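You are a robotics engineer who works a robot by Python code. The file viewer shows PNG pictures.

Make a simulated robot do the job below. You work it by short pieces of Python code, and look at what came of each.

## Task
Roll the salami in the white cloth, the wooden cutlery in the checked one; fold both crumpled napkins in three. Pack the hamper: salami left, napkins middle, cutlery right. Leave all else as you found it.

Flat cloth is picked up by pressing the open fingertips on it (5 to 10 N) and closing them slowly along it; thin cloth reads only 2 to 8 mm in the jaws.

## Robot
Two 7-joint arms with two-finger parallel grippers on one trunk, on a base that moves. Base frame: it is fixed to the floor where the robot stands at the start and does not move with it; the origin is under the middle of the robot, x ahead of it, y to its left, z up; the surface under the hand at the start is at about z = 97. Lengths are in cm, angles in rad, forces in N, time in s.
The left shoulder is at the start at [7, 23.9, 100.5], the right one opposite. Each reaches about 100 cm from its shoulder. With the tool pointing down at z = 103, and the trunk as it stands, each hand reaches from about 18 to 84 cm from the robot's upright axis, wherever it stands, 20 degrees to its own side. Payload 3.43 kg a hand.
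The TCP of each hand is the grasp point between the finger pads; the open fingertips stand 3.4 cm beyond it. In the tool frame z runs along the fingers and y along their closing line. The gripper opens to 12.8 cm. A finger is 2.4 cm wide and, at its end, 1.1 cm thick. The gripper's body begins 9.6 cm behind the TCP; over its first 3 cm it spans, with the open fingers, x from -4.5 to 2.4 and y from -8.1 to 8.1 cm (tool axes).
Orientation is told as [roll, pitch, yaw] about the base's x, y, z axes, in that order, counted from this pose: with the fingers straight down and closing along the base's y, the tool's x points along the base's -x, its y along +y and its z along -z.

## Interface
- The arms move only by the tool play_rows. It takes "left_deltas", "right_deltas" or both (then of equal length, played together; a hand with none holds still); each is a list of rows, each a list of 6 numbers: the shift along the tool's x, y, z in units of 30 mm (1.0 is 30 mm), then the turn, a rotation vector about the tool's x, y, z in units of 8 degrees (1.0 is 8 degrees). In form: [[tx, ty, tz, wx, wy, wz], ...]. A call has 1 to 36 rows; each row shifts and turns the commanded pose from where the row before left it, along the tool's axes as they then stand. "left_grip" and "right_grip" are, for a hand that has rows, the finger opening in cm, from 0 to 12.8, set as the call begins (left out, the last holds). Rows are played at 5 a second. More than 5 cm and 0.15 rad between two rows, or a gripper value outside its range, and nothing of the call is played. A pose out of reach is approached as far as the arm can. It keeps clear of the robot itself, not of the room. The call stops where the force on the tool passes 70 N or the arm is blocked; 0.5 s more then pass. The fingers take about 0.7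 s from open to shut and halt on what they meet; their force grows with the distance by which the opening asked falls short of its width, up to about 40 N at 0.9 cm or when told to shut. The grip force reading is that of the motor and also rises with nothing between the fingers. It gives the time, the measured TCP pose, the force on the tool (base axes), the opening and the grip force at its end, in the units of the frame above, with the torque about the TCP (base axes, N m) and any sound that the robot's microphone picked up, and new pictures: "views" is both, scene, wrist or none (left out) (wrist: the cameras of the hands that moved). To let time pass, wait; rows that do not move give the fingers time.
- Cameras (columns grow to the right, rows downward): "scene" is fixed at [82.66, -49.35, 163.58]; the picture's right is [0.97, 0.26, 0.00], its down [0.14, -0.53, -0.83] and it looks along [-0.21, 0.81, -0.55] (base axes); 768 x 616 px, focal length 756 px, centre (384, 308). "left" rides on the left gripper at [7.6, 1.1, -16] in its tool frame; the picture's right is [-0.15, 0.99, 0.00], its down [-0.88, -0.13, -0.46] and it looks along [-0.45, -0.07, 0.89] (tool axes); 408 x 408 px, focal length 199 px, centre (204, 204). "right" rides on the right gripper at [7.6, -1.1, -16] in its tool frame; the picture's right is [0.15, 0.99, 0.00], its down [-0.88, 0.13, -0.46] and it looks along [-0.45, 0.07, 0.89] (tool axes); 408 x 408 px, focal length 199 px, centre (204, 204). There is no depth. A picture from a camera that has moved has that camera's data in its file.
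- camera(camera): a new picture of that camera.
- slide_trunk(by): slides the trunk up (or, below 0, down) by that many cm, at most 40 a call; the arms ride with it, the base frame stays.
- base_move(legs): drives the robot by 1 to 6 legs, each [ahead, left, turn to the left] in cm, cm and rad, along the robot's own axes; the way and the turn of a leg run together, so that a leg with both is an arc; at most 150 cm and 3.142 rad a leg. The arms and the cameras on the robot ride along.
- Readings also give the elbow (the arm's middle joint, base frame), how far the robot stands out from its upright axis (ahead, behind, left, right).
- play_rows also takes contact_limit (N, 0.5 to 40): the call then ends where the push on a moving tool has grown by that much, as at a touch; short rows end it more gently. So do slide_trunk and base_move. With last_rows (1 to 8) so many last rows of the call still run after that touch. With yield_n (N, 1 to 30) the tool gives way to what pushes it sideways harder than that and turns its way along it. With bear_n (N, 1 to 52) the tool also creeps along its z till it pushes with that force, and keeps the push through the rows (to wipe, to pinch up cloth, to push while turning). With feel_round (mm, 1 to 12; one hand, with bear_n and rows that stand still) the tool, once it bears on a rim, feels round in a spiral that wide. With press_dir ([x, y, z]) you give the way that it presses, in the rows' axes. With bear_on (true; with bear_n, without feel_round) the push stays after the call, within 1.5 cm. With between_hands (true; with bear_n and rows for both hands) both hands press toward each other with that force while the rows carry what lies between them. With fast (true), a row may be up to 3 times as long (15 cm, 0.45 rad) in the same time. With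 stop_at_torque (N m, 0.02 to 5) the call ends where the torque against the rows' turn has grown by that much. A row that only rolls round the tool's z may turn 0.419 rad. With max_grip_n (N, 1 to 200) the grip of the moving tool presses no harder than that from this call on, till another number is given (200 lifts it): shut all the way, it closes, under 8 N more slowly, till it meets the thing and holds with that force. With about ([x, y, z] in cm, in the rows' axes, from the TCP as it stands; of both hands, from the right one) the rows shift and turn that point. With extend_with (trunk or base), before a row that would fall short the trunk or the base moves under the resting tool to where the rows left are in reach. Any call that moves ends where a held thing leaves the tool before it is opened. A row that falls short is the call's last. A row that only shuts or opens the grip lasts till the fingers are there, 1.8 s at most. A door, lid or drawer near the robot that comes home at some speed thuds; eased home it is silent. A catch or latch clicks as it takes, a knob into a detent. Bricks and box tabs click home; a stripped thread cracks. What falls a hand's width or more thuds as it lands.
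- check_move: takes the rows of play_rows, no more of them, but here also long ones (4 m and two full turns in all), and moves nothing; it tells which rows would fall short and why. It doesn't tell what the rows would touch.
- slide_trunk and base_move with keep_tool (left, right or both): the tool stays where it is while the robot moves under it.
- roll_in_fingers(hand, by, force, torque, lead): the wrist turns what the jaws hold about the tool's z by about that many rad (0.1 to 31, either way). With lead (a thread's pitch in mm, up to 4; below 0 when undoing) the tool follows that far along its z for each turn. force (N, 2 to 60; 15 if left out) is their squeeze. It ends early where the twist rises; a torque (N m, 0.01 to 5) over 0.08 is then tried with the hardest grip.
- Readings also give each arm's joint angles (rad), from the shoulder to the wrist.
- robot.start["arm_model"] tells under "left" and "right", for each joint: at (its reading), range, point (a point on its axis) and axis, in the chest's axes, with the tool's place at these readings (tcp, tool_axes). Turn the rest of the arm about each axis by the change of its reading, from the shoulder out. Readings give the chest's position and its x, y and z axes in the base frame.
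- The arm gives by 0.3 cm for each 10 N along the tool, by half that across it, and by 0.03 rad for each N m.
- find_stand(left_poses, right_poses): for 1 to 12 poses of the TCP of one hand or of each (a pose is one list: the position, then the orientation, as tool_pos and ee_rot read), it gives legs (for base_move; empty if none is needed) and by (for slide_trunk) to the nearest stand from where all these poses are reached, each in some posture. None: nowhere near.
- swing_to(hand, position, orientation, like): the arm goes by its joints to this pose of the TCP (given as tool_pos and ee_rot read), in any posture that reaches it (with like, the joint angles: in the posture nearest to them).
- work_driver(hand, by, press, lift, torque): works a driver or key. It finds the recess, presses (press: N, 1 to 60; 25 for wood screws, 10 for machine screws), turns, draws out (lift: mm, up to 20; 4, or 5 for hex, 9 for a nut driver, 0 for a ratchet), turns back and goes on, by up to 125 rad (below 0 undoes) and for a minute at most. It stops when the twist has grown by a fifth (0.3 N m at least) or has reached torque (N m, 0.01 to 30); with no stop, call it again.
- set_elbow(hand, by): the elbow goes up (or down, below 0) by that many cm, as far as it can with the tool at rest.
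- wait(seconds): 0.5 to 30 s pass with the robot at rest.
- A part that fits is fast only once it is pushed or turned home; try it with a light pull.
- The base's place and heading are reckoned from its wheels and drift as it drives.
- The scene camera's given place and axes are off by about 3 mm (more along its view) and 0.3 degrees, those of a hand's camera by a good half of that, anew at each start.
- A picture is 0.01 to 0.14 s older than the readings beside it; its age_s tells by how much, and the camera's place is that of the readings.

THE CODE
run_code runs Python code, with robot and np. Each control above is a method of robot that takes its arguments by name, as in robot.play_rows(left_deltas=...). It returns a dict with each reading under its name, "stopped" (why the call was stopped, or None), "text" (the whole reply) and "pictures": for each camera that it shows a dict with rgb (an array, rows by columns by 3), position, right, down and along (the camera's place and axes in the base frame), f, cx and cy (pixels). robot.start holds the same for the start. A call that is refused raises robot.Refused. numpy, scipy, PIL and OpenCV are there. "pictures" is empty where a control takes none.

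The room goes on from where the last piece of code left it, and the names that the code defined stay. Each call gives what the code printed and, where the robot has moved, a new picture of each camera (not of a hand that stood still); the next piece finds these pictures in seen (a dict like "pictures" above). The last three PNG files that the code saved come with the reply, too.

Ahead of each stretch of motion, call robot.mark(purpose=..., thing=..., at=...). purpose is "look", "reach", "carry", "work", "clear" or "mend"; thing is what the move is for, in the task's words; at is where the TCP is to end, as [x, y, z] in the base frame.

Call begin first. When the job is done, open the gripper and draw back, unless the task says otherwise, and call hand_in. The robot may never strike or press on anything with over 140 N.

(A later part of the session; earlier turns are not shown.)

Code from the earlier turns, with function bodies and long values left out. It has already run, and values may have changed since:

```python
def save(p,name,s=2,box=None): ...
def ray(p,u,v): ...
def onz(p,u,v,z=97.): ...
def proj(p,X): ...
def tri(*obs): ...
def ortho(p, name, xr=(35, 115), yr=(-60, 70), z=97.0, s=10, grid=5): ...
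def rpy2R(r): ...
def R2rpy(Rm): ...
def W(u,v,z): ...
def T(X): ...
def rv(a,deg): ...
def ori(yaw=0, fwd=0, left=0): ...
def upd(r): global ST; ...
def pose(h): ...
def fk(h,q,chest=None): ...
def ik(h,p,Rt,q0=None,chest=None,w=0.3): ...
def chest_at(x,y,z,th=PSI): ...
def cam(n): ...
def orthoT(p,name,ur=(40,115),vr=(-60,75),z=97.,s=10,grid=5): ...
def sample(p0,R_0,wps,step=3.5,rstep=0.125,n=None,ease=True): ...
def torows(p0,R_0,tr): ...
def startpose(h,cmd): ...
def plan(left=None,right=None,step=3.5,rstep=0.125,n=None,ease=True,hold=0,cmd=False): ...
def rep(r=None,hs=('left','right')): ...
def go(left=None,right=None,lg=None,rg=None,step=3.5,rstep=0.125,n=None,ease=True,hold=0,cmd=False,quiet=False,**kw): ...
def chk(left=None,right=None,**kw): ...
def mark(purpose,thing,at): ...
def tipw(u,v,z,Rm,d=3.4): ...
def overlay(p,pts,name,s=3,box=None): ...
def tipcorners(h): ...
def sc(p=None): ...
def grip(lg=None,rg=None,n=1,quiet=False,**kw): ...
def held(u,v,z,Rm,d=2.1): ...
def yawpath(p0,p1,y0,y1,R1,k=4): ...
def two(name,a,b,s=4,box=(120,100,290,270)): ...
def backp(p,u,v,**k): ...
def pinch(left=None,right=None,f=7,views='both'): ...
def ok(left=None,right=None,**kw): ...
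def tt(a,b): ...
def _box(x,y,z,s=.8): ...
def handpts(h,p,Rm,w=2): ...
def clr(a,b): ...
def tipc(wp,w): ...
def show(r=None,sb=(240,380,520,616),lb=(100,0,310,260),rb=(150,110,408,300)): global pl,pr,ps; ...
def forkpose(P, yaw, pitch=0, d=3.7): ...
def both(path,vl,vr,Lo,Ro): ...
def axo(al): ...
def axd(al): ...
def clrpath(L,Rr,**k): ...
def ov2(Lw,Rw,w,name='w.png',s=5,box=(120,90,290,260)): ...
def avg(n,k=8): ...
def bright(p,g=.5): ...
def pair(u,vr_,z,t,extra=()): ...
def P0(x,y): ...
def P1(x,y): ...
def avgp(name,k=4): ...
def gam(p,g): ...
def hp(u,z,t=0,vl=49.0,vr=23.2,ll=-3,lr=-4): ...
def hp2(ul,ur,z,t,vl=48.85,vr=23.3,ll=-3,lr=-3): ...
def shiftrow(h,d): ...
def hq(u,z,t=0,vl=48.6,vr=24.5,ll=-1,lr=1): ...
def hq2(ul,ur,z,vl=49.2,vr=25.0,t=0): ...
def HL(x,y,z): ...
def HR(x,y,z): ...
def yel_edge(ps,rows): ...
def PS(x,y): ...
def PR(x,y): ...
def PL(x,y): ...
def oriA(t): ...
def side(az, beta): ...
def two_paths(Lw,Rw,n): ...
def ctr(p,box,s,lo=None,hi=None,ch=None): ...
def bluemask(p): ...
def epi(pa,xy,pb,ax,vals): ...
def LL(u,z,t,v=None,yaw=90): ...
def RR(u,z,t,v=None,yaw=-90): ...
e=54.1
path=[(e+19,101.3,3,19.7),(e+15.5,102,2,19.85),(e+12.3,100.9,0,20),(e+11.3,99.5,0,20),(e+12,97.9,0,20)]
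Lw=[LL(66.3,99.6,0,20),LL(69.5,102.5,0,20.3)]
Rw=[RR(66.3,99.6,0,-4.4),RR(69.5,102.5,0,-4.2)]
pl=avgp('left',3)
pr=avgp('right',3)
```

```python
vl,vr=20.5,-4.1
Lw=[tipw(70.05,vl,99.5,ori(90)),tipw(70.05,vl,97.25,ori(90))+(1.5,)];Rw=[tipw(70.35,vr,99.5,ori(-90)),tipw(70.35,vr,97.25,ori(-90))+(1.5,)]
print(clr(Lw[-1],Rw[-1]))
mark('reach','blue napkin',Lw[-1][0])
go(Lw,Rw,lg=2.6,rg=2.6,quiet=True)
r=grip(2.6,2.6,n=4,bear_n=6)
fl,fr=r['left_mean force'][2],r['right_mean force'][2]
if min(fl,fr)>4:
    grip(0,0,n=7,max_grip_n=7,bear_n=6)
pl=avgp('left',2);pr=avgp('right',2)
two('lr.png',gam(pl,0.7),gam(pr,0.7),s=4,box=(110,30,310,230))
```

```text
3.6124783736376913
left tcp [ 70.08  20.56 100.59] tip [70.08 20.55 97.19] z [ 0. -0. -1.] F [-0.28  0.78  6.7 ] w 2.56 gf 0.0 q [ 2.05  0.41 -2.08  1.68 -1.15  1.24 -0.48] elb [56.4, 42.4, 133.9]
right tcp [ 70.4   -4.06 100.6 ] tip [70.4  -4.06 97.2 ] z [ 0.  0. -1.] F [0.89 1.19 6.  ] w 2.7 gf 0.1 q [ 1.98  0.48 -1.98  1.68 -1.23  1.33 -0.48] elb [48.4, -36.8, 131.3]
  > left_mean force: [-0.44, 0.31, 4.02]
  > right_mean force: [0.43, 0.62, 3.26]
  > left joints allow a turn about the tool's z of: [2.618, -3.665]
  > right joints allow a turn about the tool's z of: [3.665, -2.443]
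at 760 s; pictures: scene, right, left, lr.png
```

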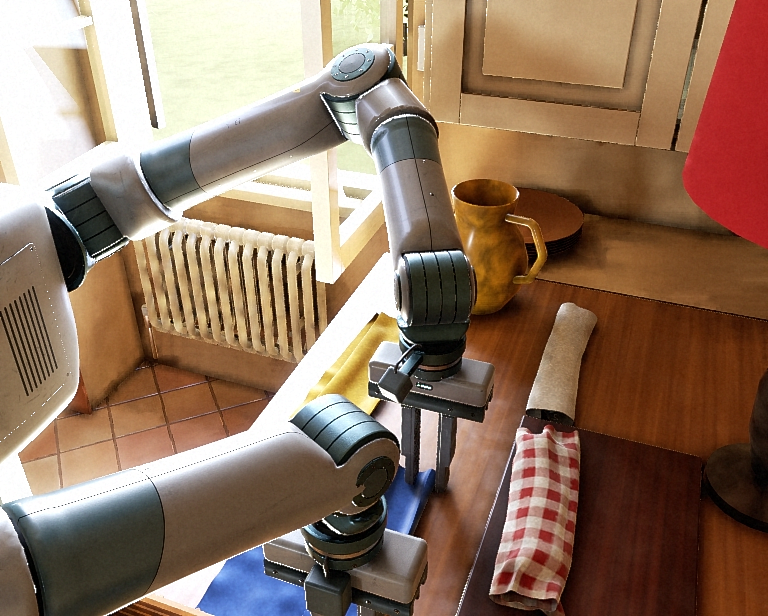

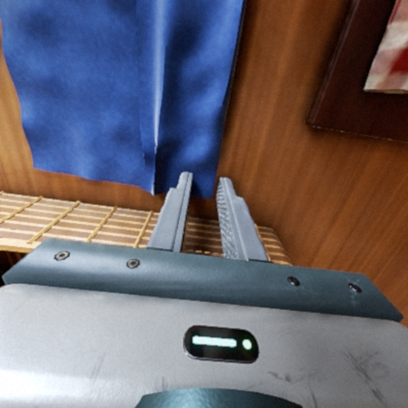

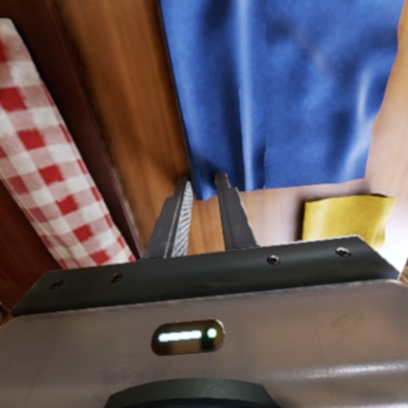

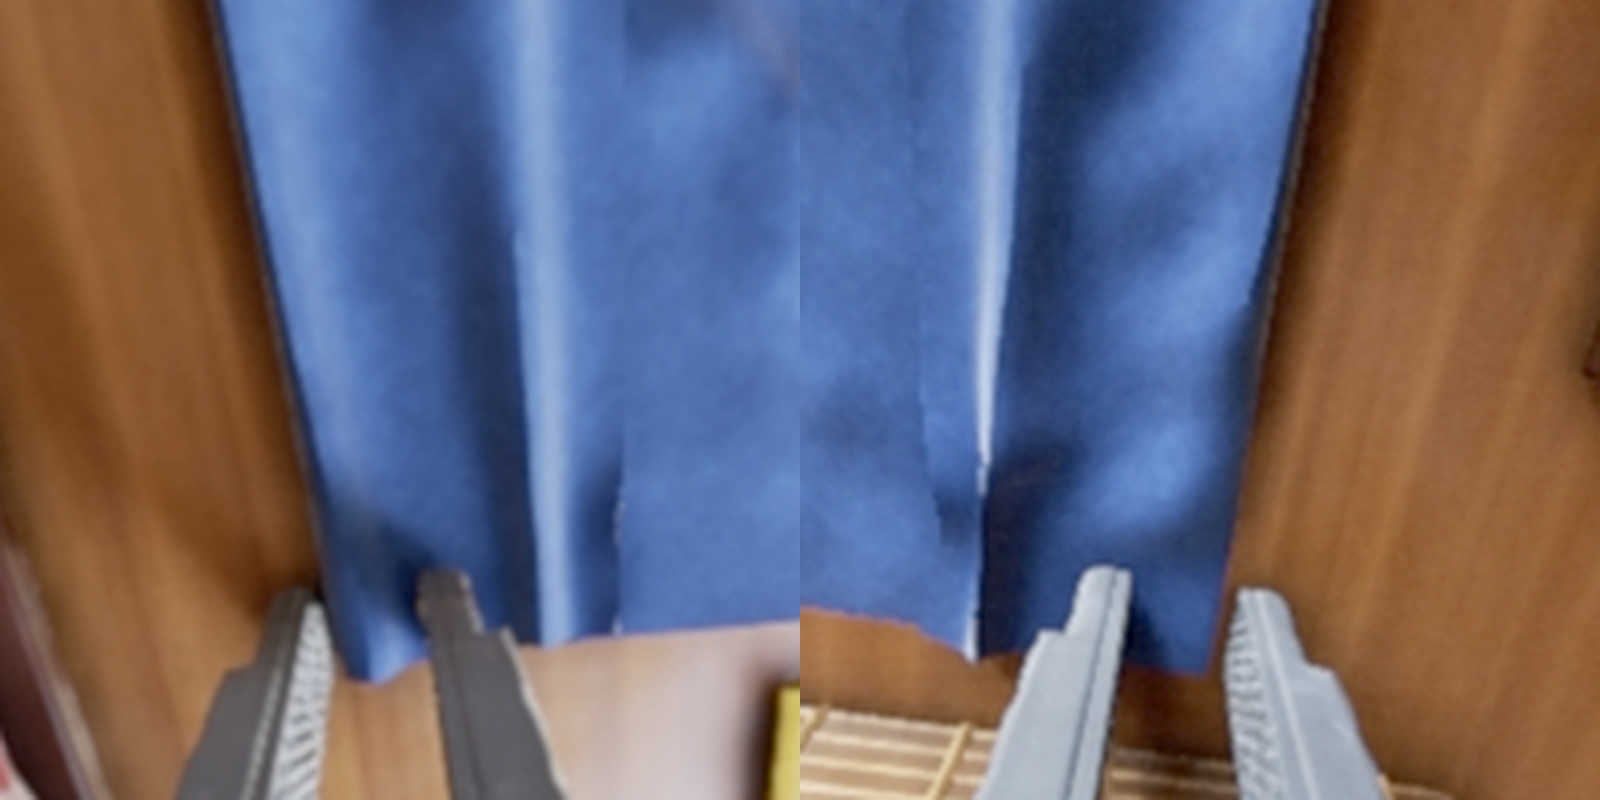

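```python
grip(0,0,n=7,max_grip_n=7,bear_n=6)
pl=avgp('left',2);pr=avgp('right',2)
two('lr.png',gam(pl,0.7),gam(pr,0.7),s=4,box=(110,30,310,230))
```

```text
left tcp [ 70.14  20.55 100.59] tip [70.15 20.54 97.19] z [ 0. -0. -1.] F [-0.2  -1.02  6.9 ] w 0.23 gf 9.7 q [ 2.04  0.41 -2.08  1.68 -1.16  1.24 -0.48] elb [56.4, 42.5, 133.9]
right tcp [ 70.4   -4.11 100.61] tip [70.41 -4.09 97.21] z [ 0.    0.01 -1.  ] F [-0.58  0.75  5.5 ] w 0.0 gf 24.3 q [ 1.98  0.49 -1.97  1.69 -1.24  1.33 -0.48] elb [48.3, -37.0, 131.2]
  > left_mean force: [0.01, -0.77, 5.93]
  > right_mean force: [-0.36, 0.07, 5.89]
  > left joints allow a turn about the tool's z of: [2.618, -3.665]
  > right joints allow a turn about the tool's z of: [3.665, -2.443]
at 763 s; pictures: scene, right, left, lr.png
```

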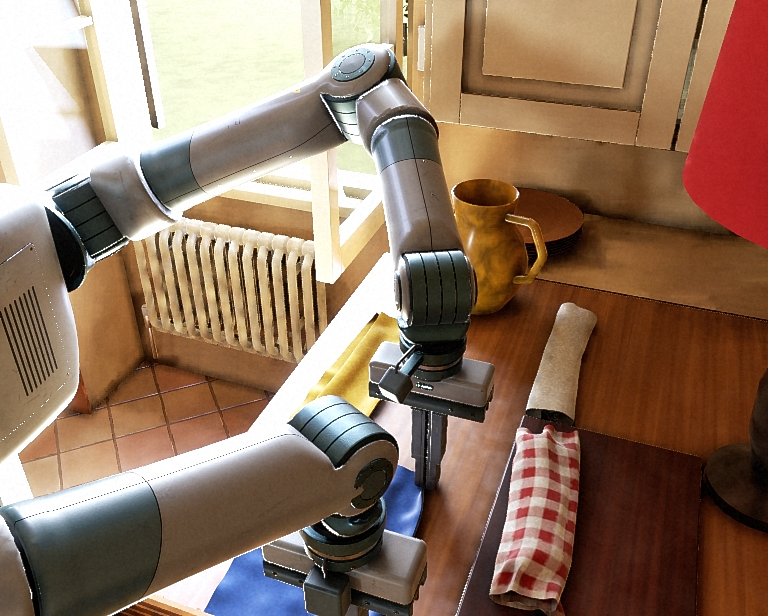

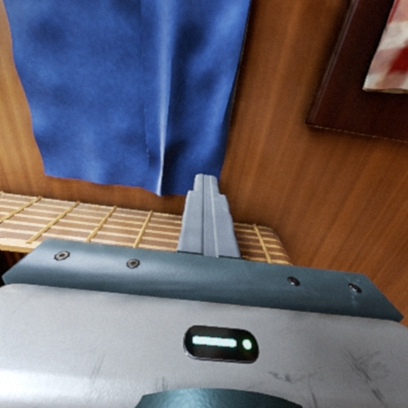

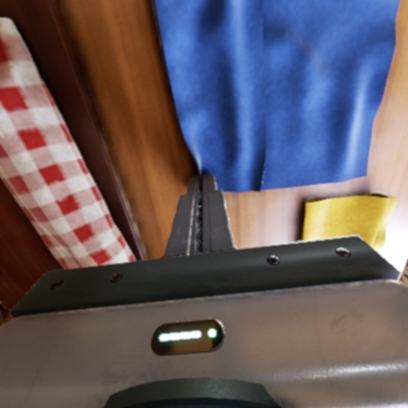

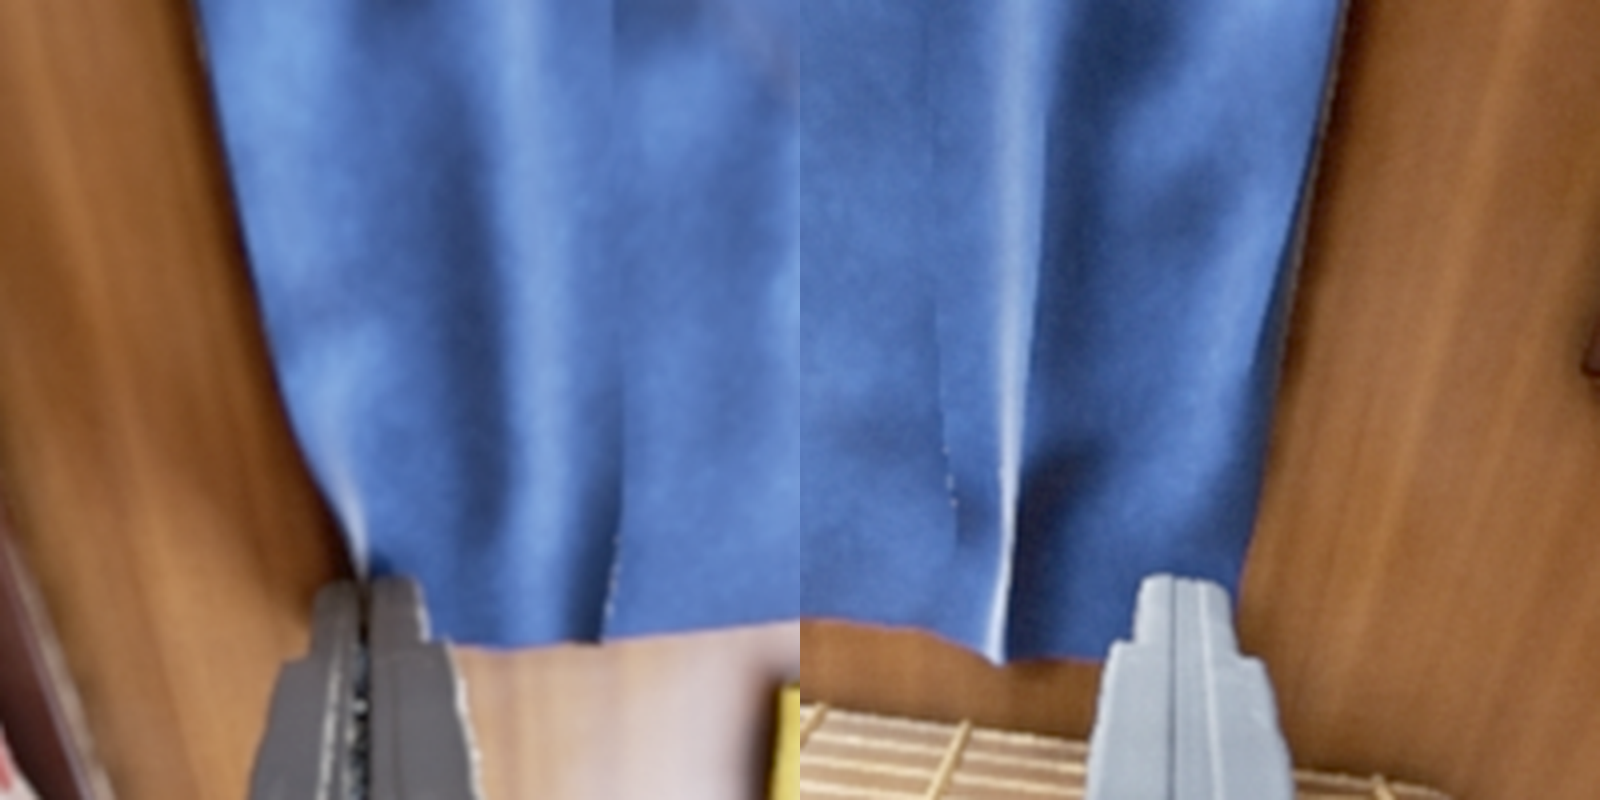

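```python
mark('mend','blue napkin',tipw(70.3,vr,97.25,ori(-90))[0])
go(right=[tipw(70.4,vr,98.8,ori(-90))],n=2,quiet=True)
go(right=[tipw(70.3,vr,99.2,ori(-90))],rg=3.6,n=2,hold=1,max_grip_n=20)
pr=avgp('right',3)
orthoT(gam(pr,0.7),'or.png',(60,76),(-10,8),97.3,50,1)
save(gam(pr,0.7),'r.png',8,box=(130,90,270,220))
```

```text
rows 3 t 764.8
right tcp [ 70.31  -4.03 102.62] tip [70.3  -4.04 99.22] z [-0. -0. -1.] F [-0.12  0.19  0.4 ] w 3.6 gf 0.1 q [ 2.    0.48 -1.96  1.67 -1.21  1.37 -0.49] elb [48.1, -36.7, 132.11]
  > right joints allow a turn about the tool's z of: [3.84, -2.443]
at 765 s; pictures: scene, right, or.png, r.png
```

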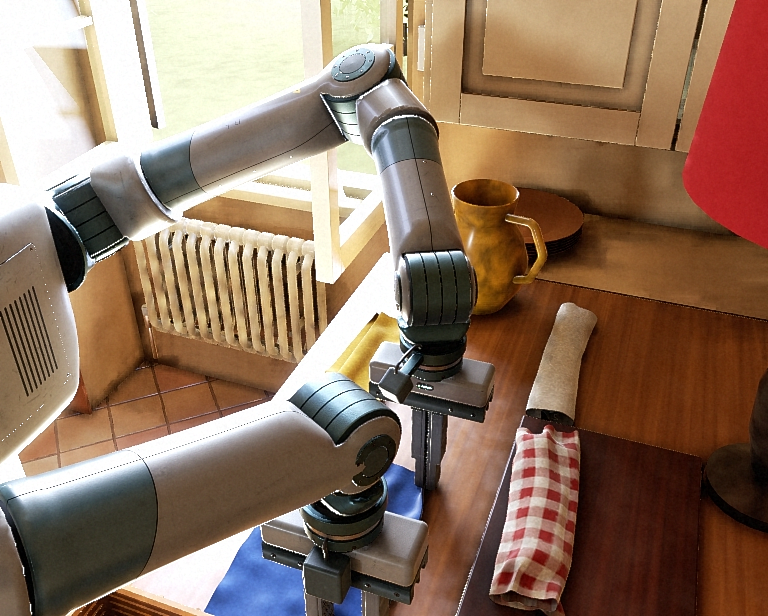

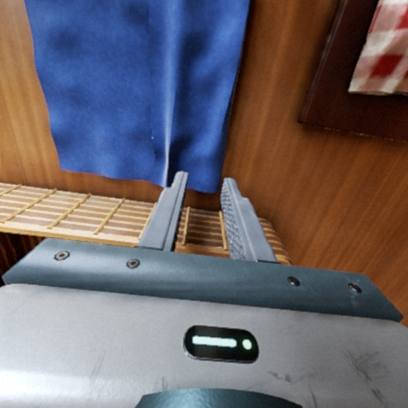

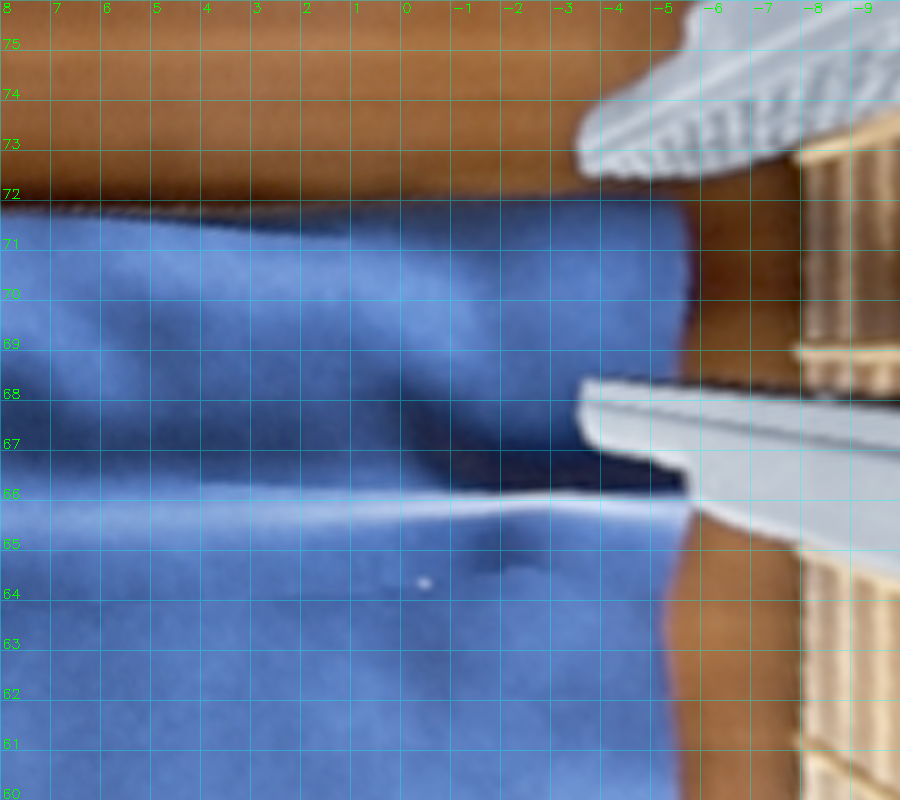

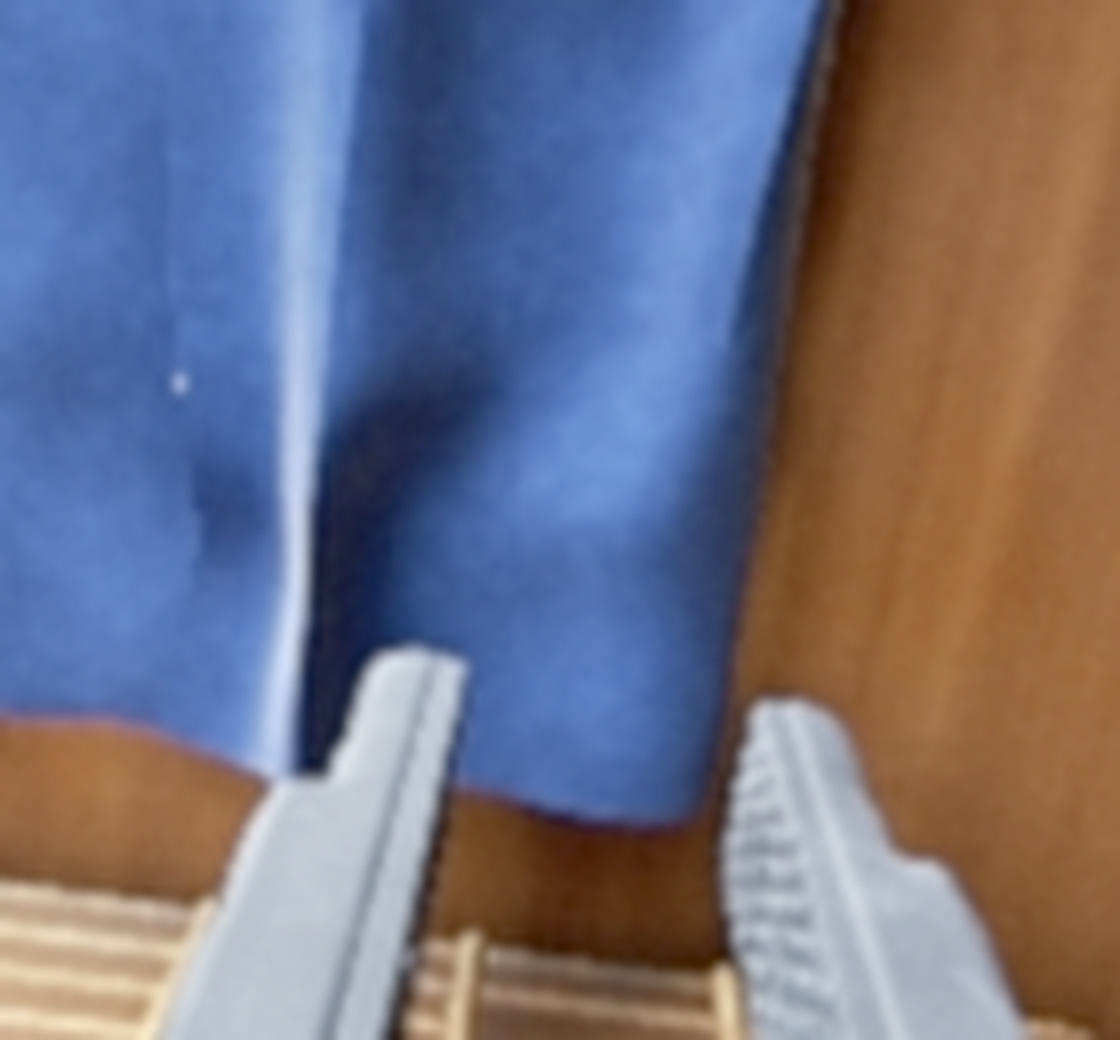

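```python
vr=0.7
Lw=[tipw(70.1,20.5,97.8,ori(90,0,-13))];Rw=[tipw(70.55,vr,99.4,ori(-90))]
print(clr(Lw[-1],tipw(70.55,vr,97.2,ori(-90))),clr(Lw[-1],Rw[-1]))
mark('mend','blue napkin',tipw(70.55,vr,97.25,ori(-90))[0])
go(Lw,Rw,rg=3.1,n=5,quiet=True,max_grip_n=20)
go(right=[tipw(70.55,vr,97.22,ori(-90))],n=3,quiet=True)
grip(rg=3.1,n=4,bear_n=6)
p0=avgp('right',2)
grip(rg=0,n=7,max_grip_n=7,bear_n=6)
pr=avgp('right',2)
two('lr.png',gam(p0,0.7),gam(pr,0.7),s=4,box=(110,60,310,260));rep()
```

```text
3.0083002025474417 3.024346623741533
right tcp [ 70.52   0.74 100.58] tip [70.53  0.77 97.18] z [ 0.    0.01 -1.  ] F [-0.61  0.04  5.5 ] w 3.1 gf 0.1 q [ 1.97  0.39 -1.96  1.64 -1.22  1.32 -0.43] elb [50.2, -33.3, 131.4]
  > left_mean force: [-0.32, 0.2, 0.76]
  > right_mean force: [-0.24, 0.29, 4.18]
  > right joints allow a turn about the tool's z of: [3.665, -2.618]
right tcp [ 70.56   0.79 100.58] tip [70.57  0.82 97.18] z [ 0.    0.01 -1.  ] F [-1.  -0.   7.7] w 0.22 gf 6.6 q [ 1.97  0.39 -1.96  1.64 -1.22  1.32 -0.44] elb [50.2, -33.3, 131.3]
  > left_mean force: [-0.45, -0.08, 0.39]
  > right_mean force: [0.18, 0.68, 5.83]
  > right joints allow a turn about the tool's z of: [3.665, -2.618]
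left tcp [ 70.03  21.31 100.88] tip [70.03 20.56 97.56] z [ 0.   -0.22 -0.98] F [-0.39 -0.14  0.3 ] w 0.22 gf 19.0 q [ 2.    0.56 -2.    1.72 -1.12  1.14 -0.56] elb [55.4, 48.2, 131.2]
right tcp [ 70.56   0.79 100.58] tip [70.57  0.82 97.18] z [ 0.    0.01 -1.  ] F [-1.  -0.   7.7] w 0.22 gf 6.6 q [ 1.97  0.39 -1.96  1.64 -1.22  1.32 -0.44] elb [50.2, -33.3, 131.3]
at 772 s; pictures: scene, right, left, lr.png
```

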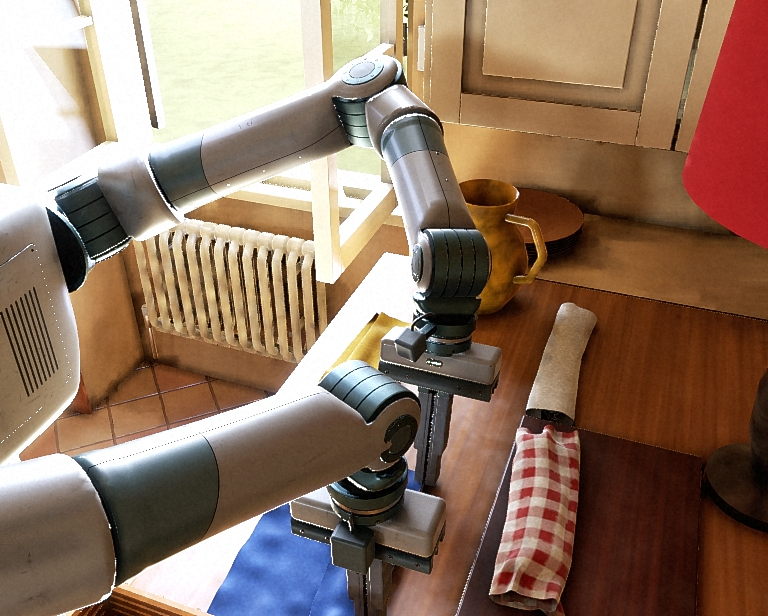

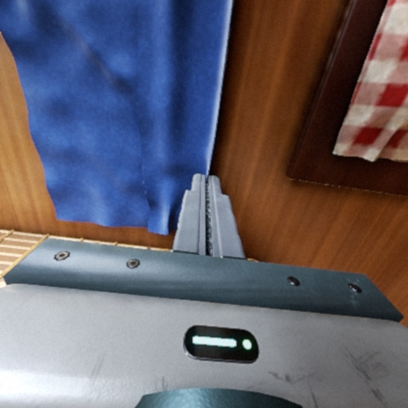

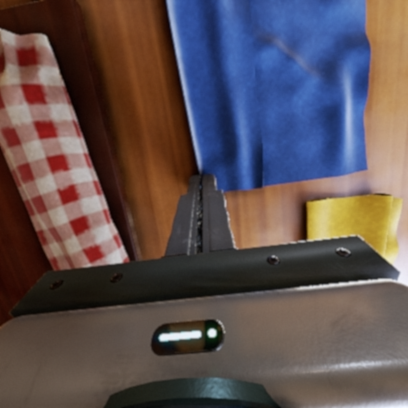

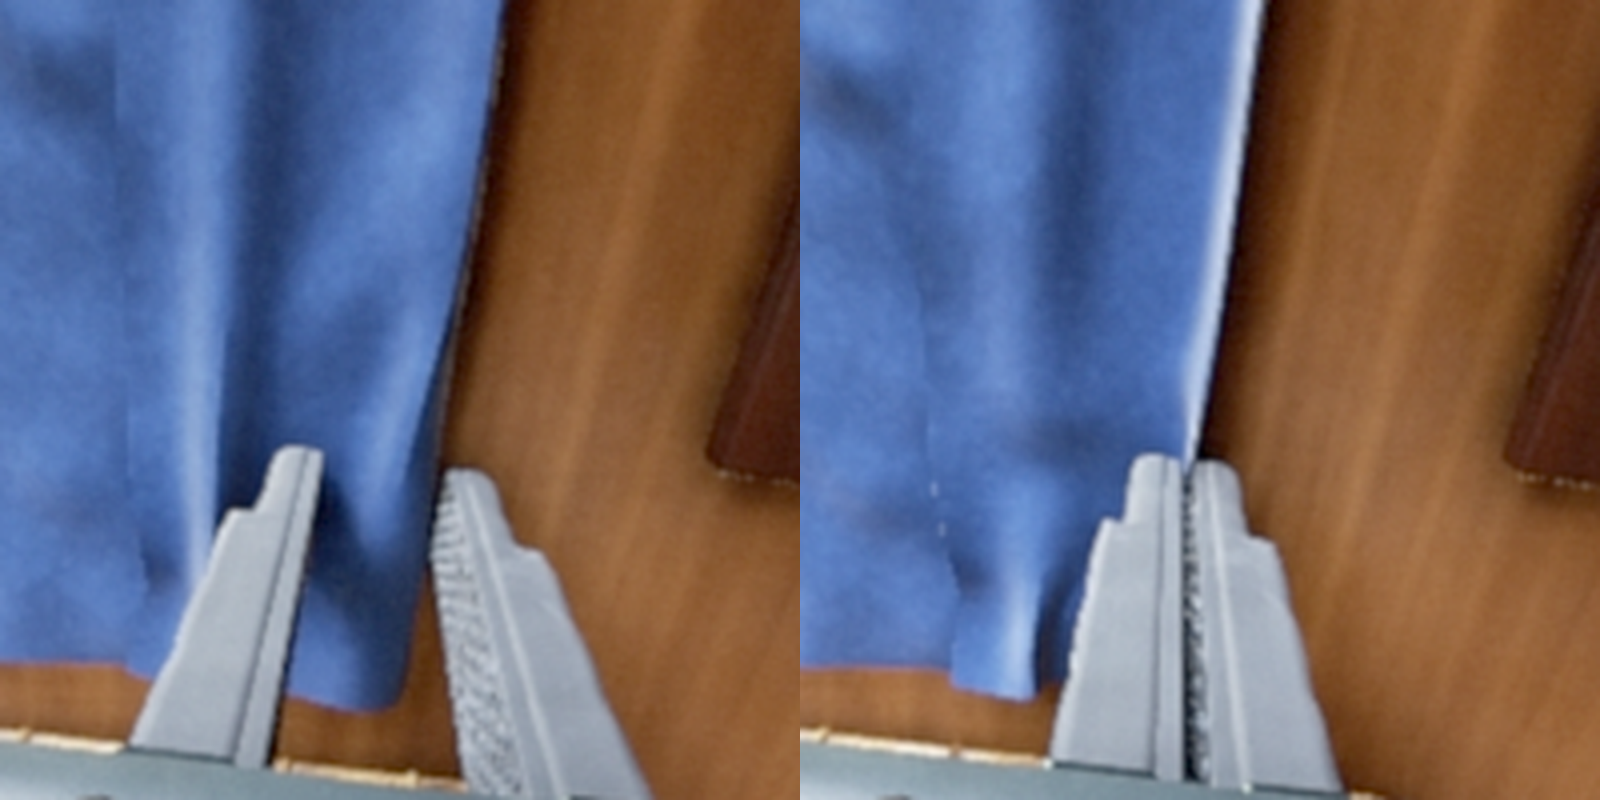

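```python
ps=avgp('scene',3);pl=avgp('left',3);pr=avgp('right',3)
orthoT(gam(pl,0.8),'ol.png',(48,76),(-2,28),97.2,30,2)
orthoT(gam(pr,0.8),'or.png',(48,76),(-10,20),97.2,30,2)
```

```text
at 772 s; pictures: ol.png, or.png
```

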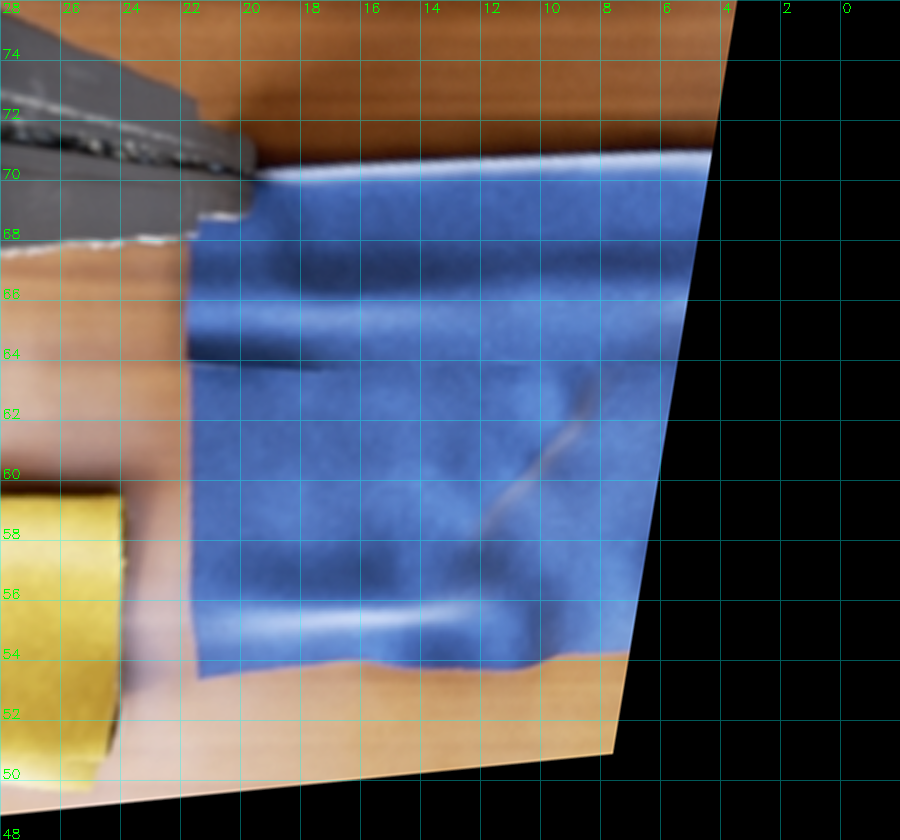

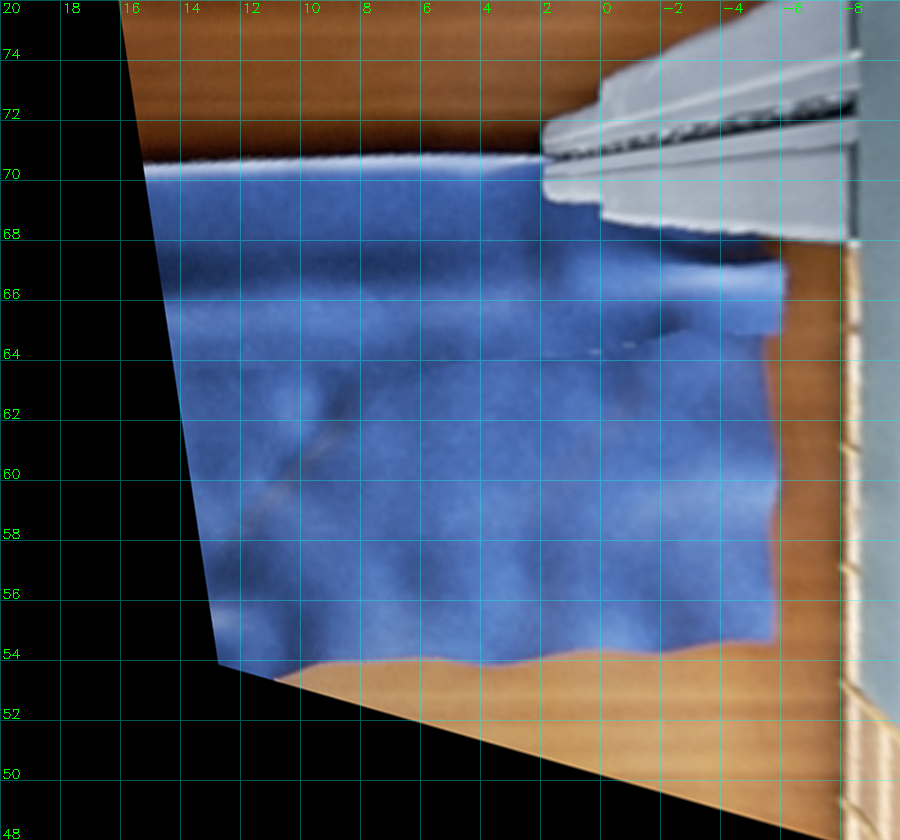

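```python
arc=[(6.2,2.8,2),(3.6,5.3,5),(0,6.2,8),(-3.3,5.2,11),(-5.9,3.1,14),(-7.5,1.2,15)]
Lw=[tipw(62.4+d,20.5+0.025*(d-7.6),97.3+h,ori(90,t,-10)) for d,h,t in arc]
Rw=[tipw(63.05+d,0.75+0.025*(d-7.6),97.3+h,ori(-90,t,3)) for d,h,t in arc]
print([round(clr(a,b),1) for a,b in zip(Lw,Rw)])
if ok(Lw,Rw):
    mark('work','blue napkin',Lw[-1][0])
    go(Lw,Rw,n=15,hold=1,max_grip_n=20)
    ps=avgp('scene',3);pl=avgp('left',3);pr=avgp('right',3)
    orthoT(gam(pl,0.8),'ol.png',(46,74),(-2,28),97.4,30,2)
    orthoT(gam(pr,0.8),'or.png',(46,74),(-10,20),97.4,30,2)
    save(gam(ps,0.6),'s.png',4,box=(150,380,420,616))
```

```text
[np.float64(2.9), np.float64(2.9), np.float64(2.9), np.float64(2.8), np.float64(2.8), np.float64(2.8)]
rows 16 t 775.0
left tcp [ 54.01  20.71 101.77] tip [54.87 20.12 98.53] z [ 0.25 -0.17 -0.95] F [ 0.48 -0.76  0.9 ] w 0.22 gf 19.4 q [ 2.23  0.61 -2.08  2.42 -1.59  0.98  0.18] elb [50.6, 50.9, 137.9]
right tcp [ 54.67   0.16 101.53] tip [55.54  0.33 98.25] z [ 0.26  0.05 -0.97] F [-0.17  0.69  1.7 ] w 0.19 gf 21.1 q [ 2.15  0.5  -1.98  2.35 -1.56  1.15  0.23] elb [45.2, -37.1, 137.2]
  > left joints allow a turn about the tool's z of: [3.142, -2.793]
  > right joints allow a turn about the tool's z of: [2.793, -3.142]
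at 775 s; pictures: scene, right, left, ol.png, or.png, s.png
```

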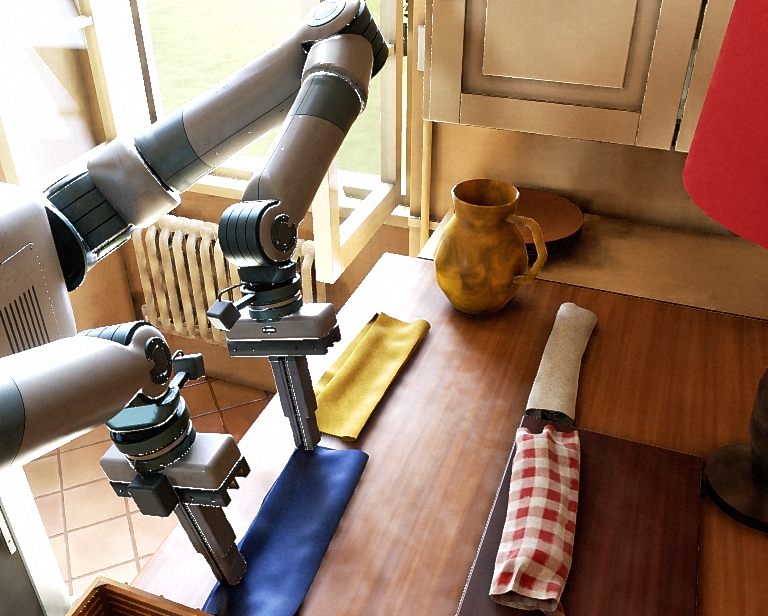

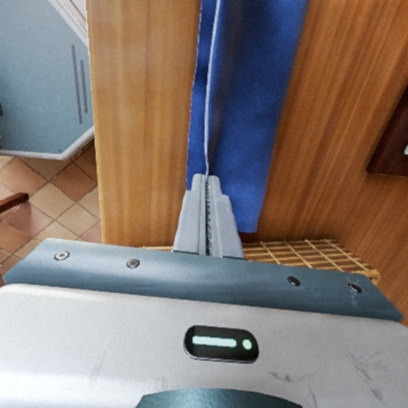

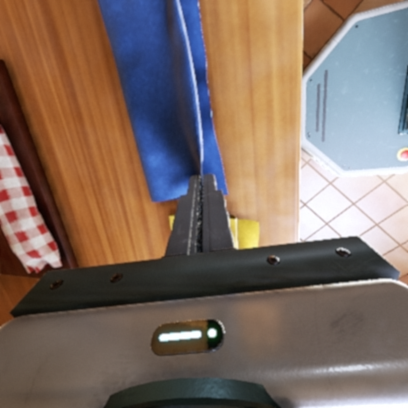

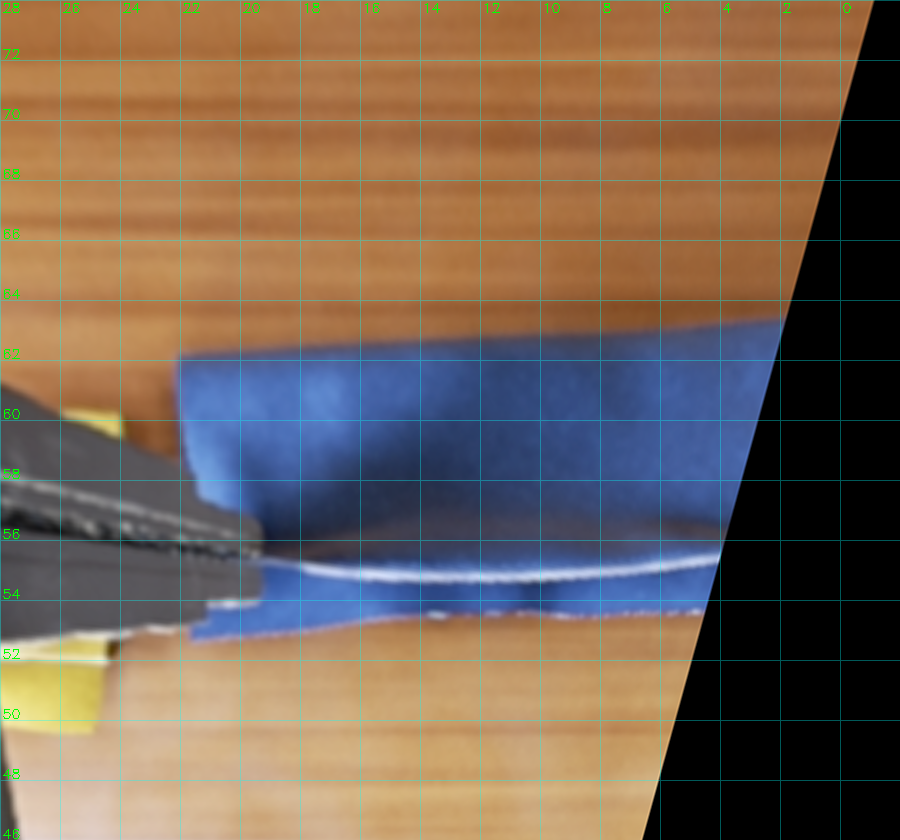

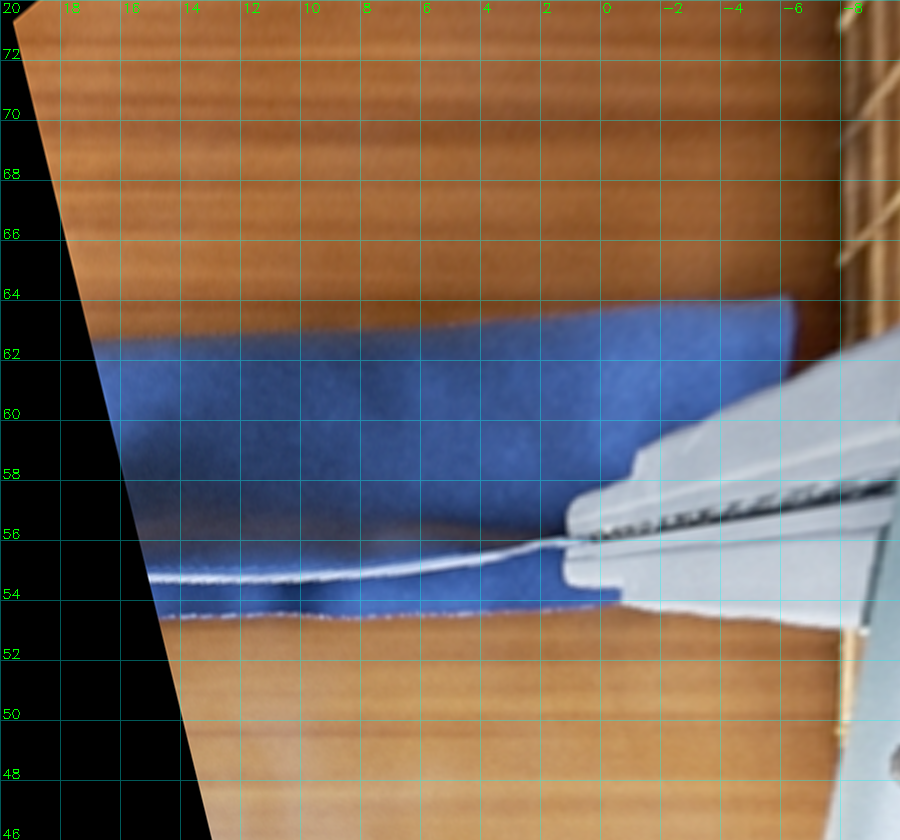

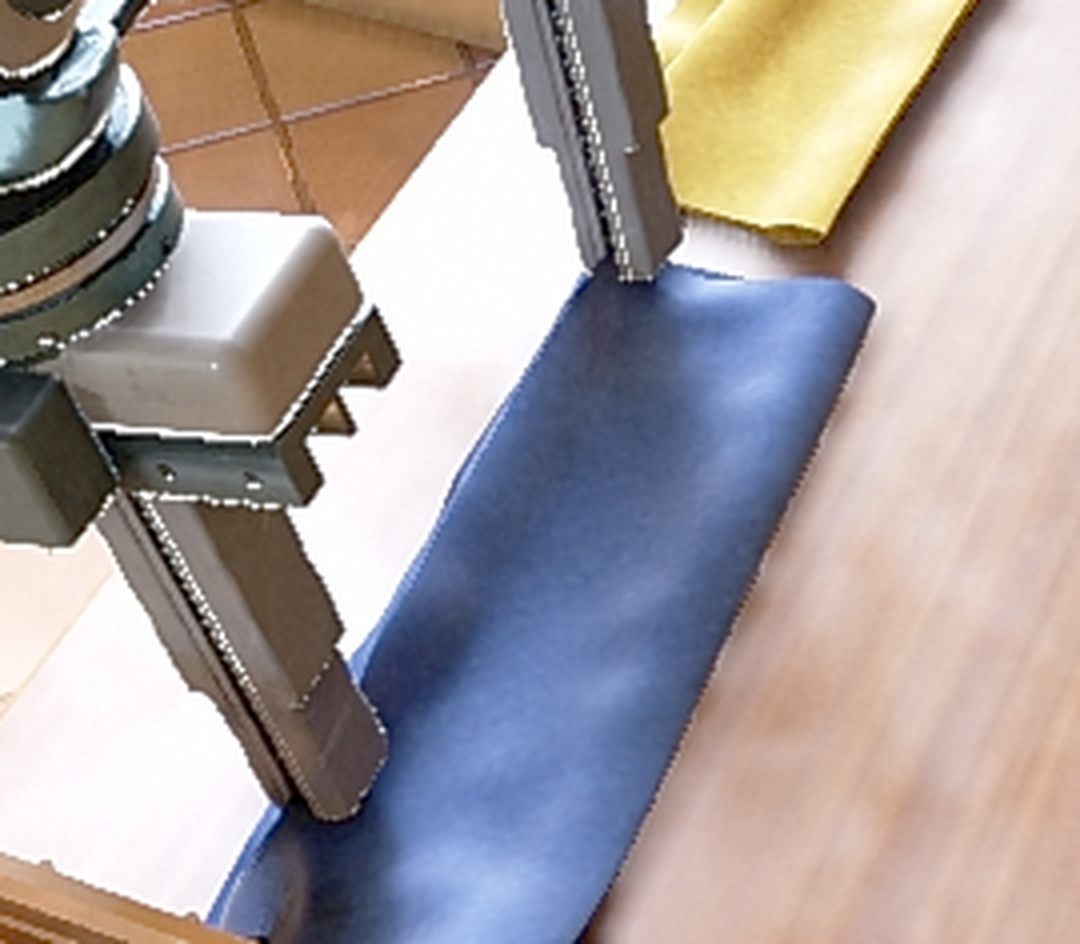

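```python
Lw=[tipw(53.2,20.1,98.35,ori(90,10,-10)),tipw(51.3,20.1,98.6,ori(90,6,-10)),tipw(51.5,21,103,ori(90,3,-8)),tipw(60,28,111,ori(90,3,-3))]
Rw=[tipw(53.8,0.3,98.15,ori(-90,10,3)),tipw(51.9,0.3,98.4,ori(-90,6,3)),tipw(52,0,103,ori(-90,3,3)),tipw(57,-7,113,ori(-90,0,3))]
print([round(clr(a,b),1) for a,b in zip(Lw,Rw)])
if ok(Lw,Rw):
    mark('clear','blue napkin',Lw[-1][0])
    grip(1.6,1.6,n=2,quiet=True)
    go([w+(2.,) for w in Lw[:2]]+Lw[2:],[w+(2.,) for w in Rw[:2]]+Rw[2:],hold=0)
    ps=avgp('scene',3);pl=avgp('left',3);pr=avgp('right',3)
    HP=[pl,pr]
    orthoT(gam(pl,0.8),'ol.png',(46,74),(-10,28),97.6,28,2)
    save(gam(ps,0.6),'s.png',4,box=(150,380,420,616))
    two('lr.png',gam(pl,0.8),gam(pr,0.8),s=2,box=(0,0,408,300))
```

```text
[np.float64(2.9), np.float64(3.0), np.float64(3.5), np.float64(15.9)]
rows 9 t 778.3
left tcp [ 59.8   28.17 114.44] tip [ 59.97  28.   111.05] z [ 0.05 -0.05 -1.  ] F [-0.16 -0.42  0.5 ] w 1.61 gf 0.1 q [ 2.34  0.7  -2.    1.98 -1.03  1.39 -0.44] elb [46.7, 54.1, 140.2]
right tcp [ 57.05  -7.15 116.42] tip [ 57.04  -6.97 113.02] z [-0.    0.05 -1.  ] F [-1.52  1.15  1.  ] w 1.58 gf 0.1 q [ 2.27  0.68 -1.83  1.98 -0.98  1.5  -0.34] elb [38.5, -43.2, 139.0]
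  > left joints allow a turn about the tool's z of: [2.618, -3.665]
  > right joints allow a turn about the tool's z of: [3.84, -2.793]
at 778 s; pictures: scene, right, left, ol.png, s.png, lr.png
```

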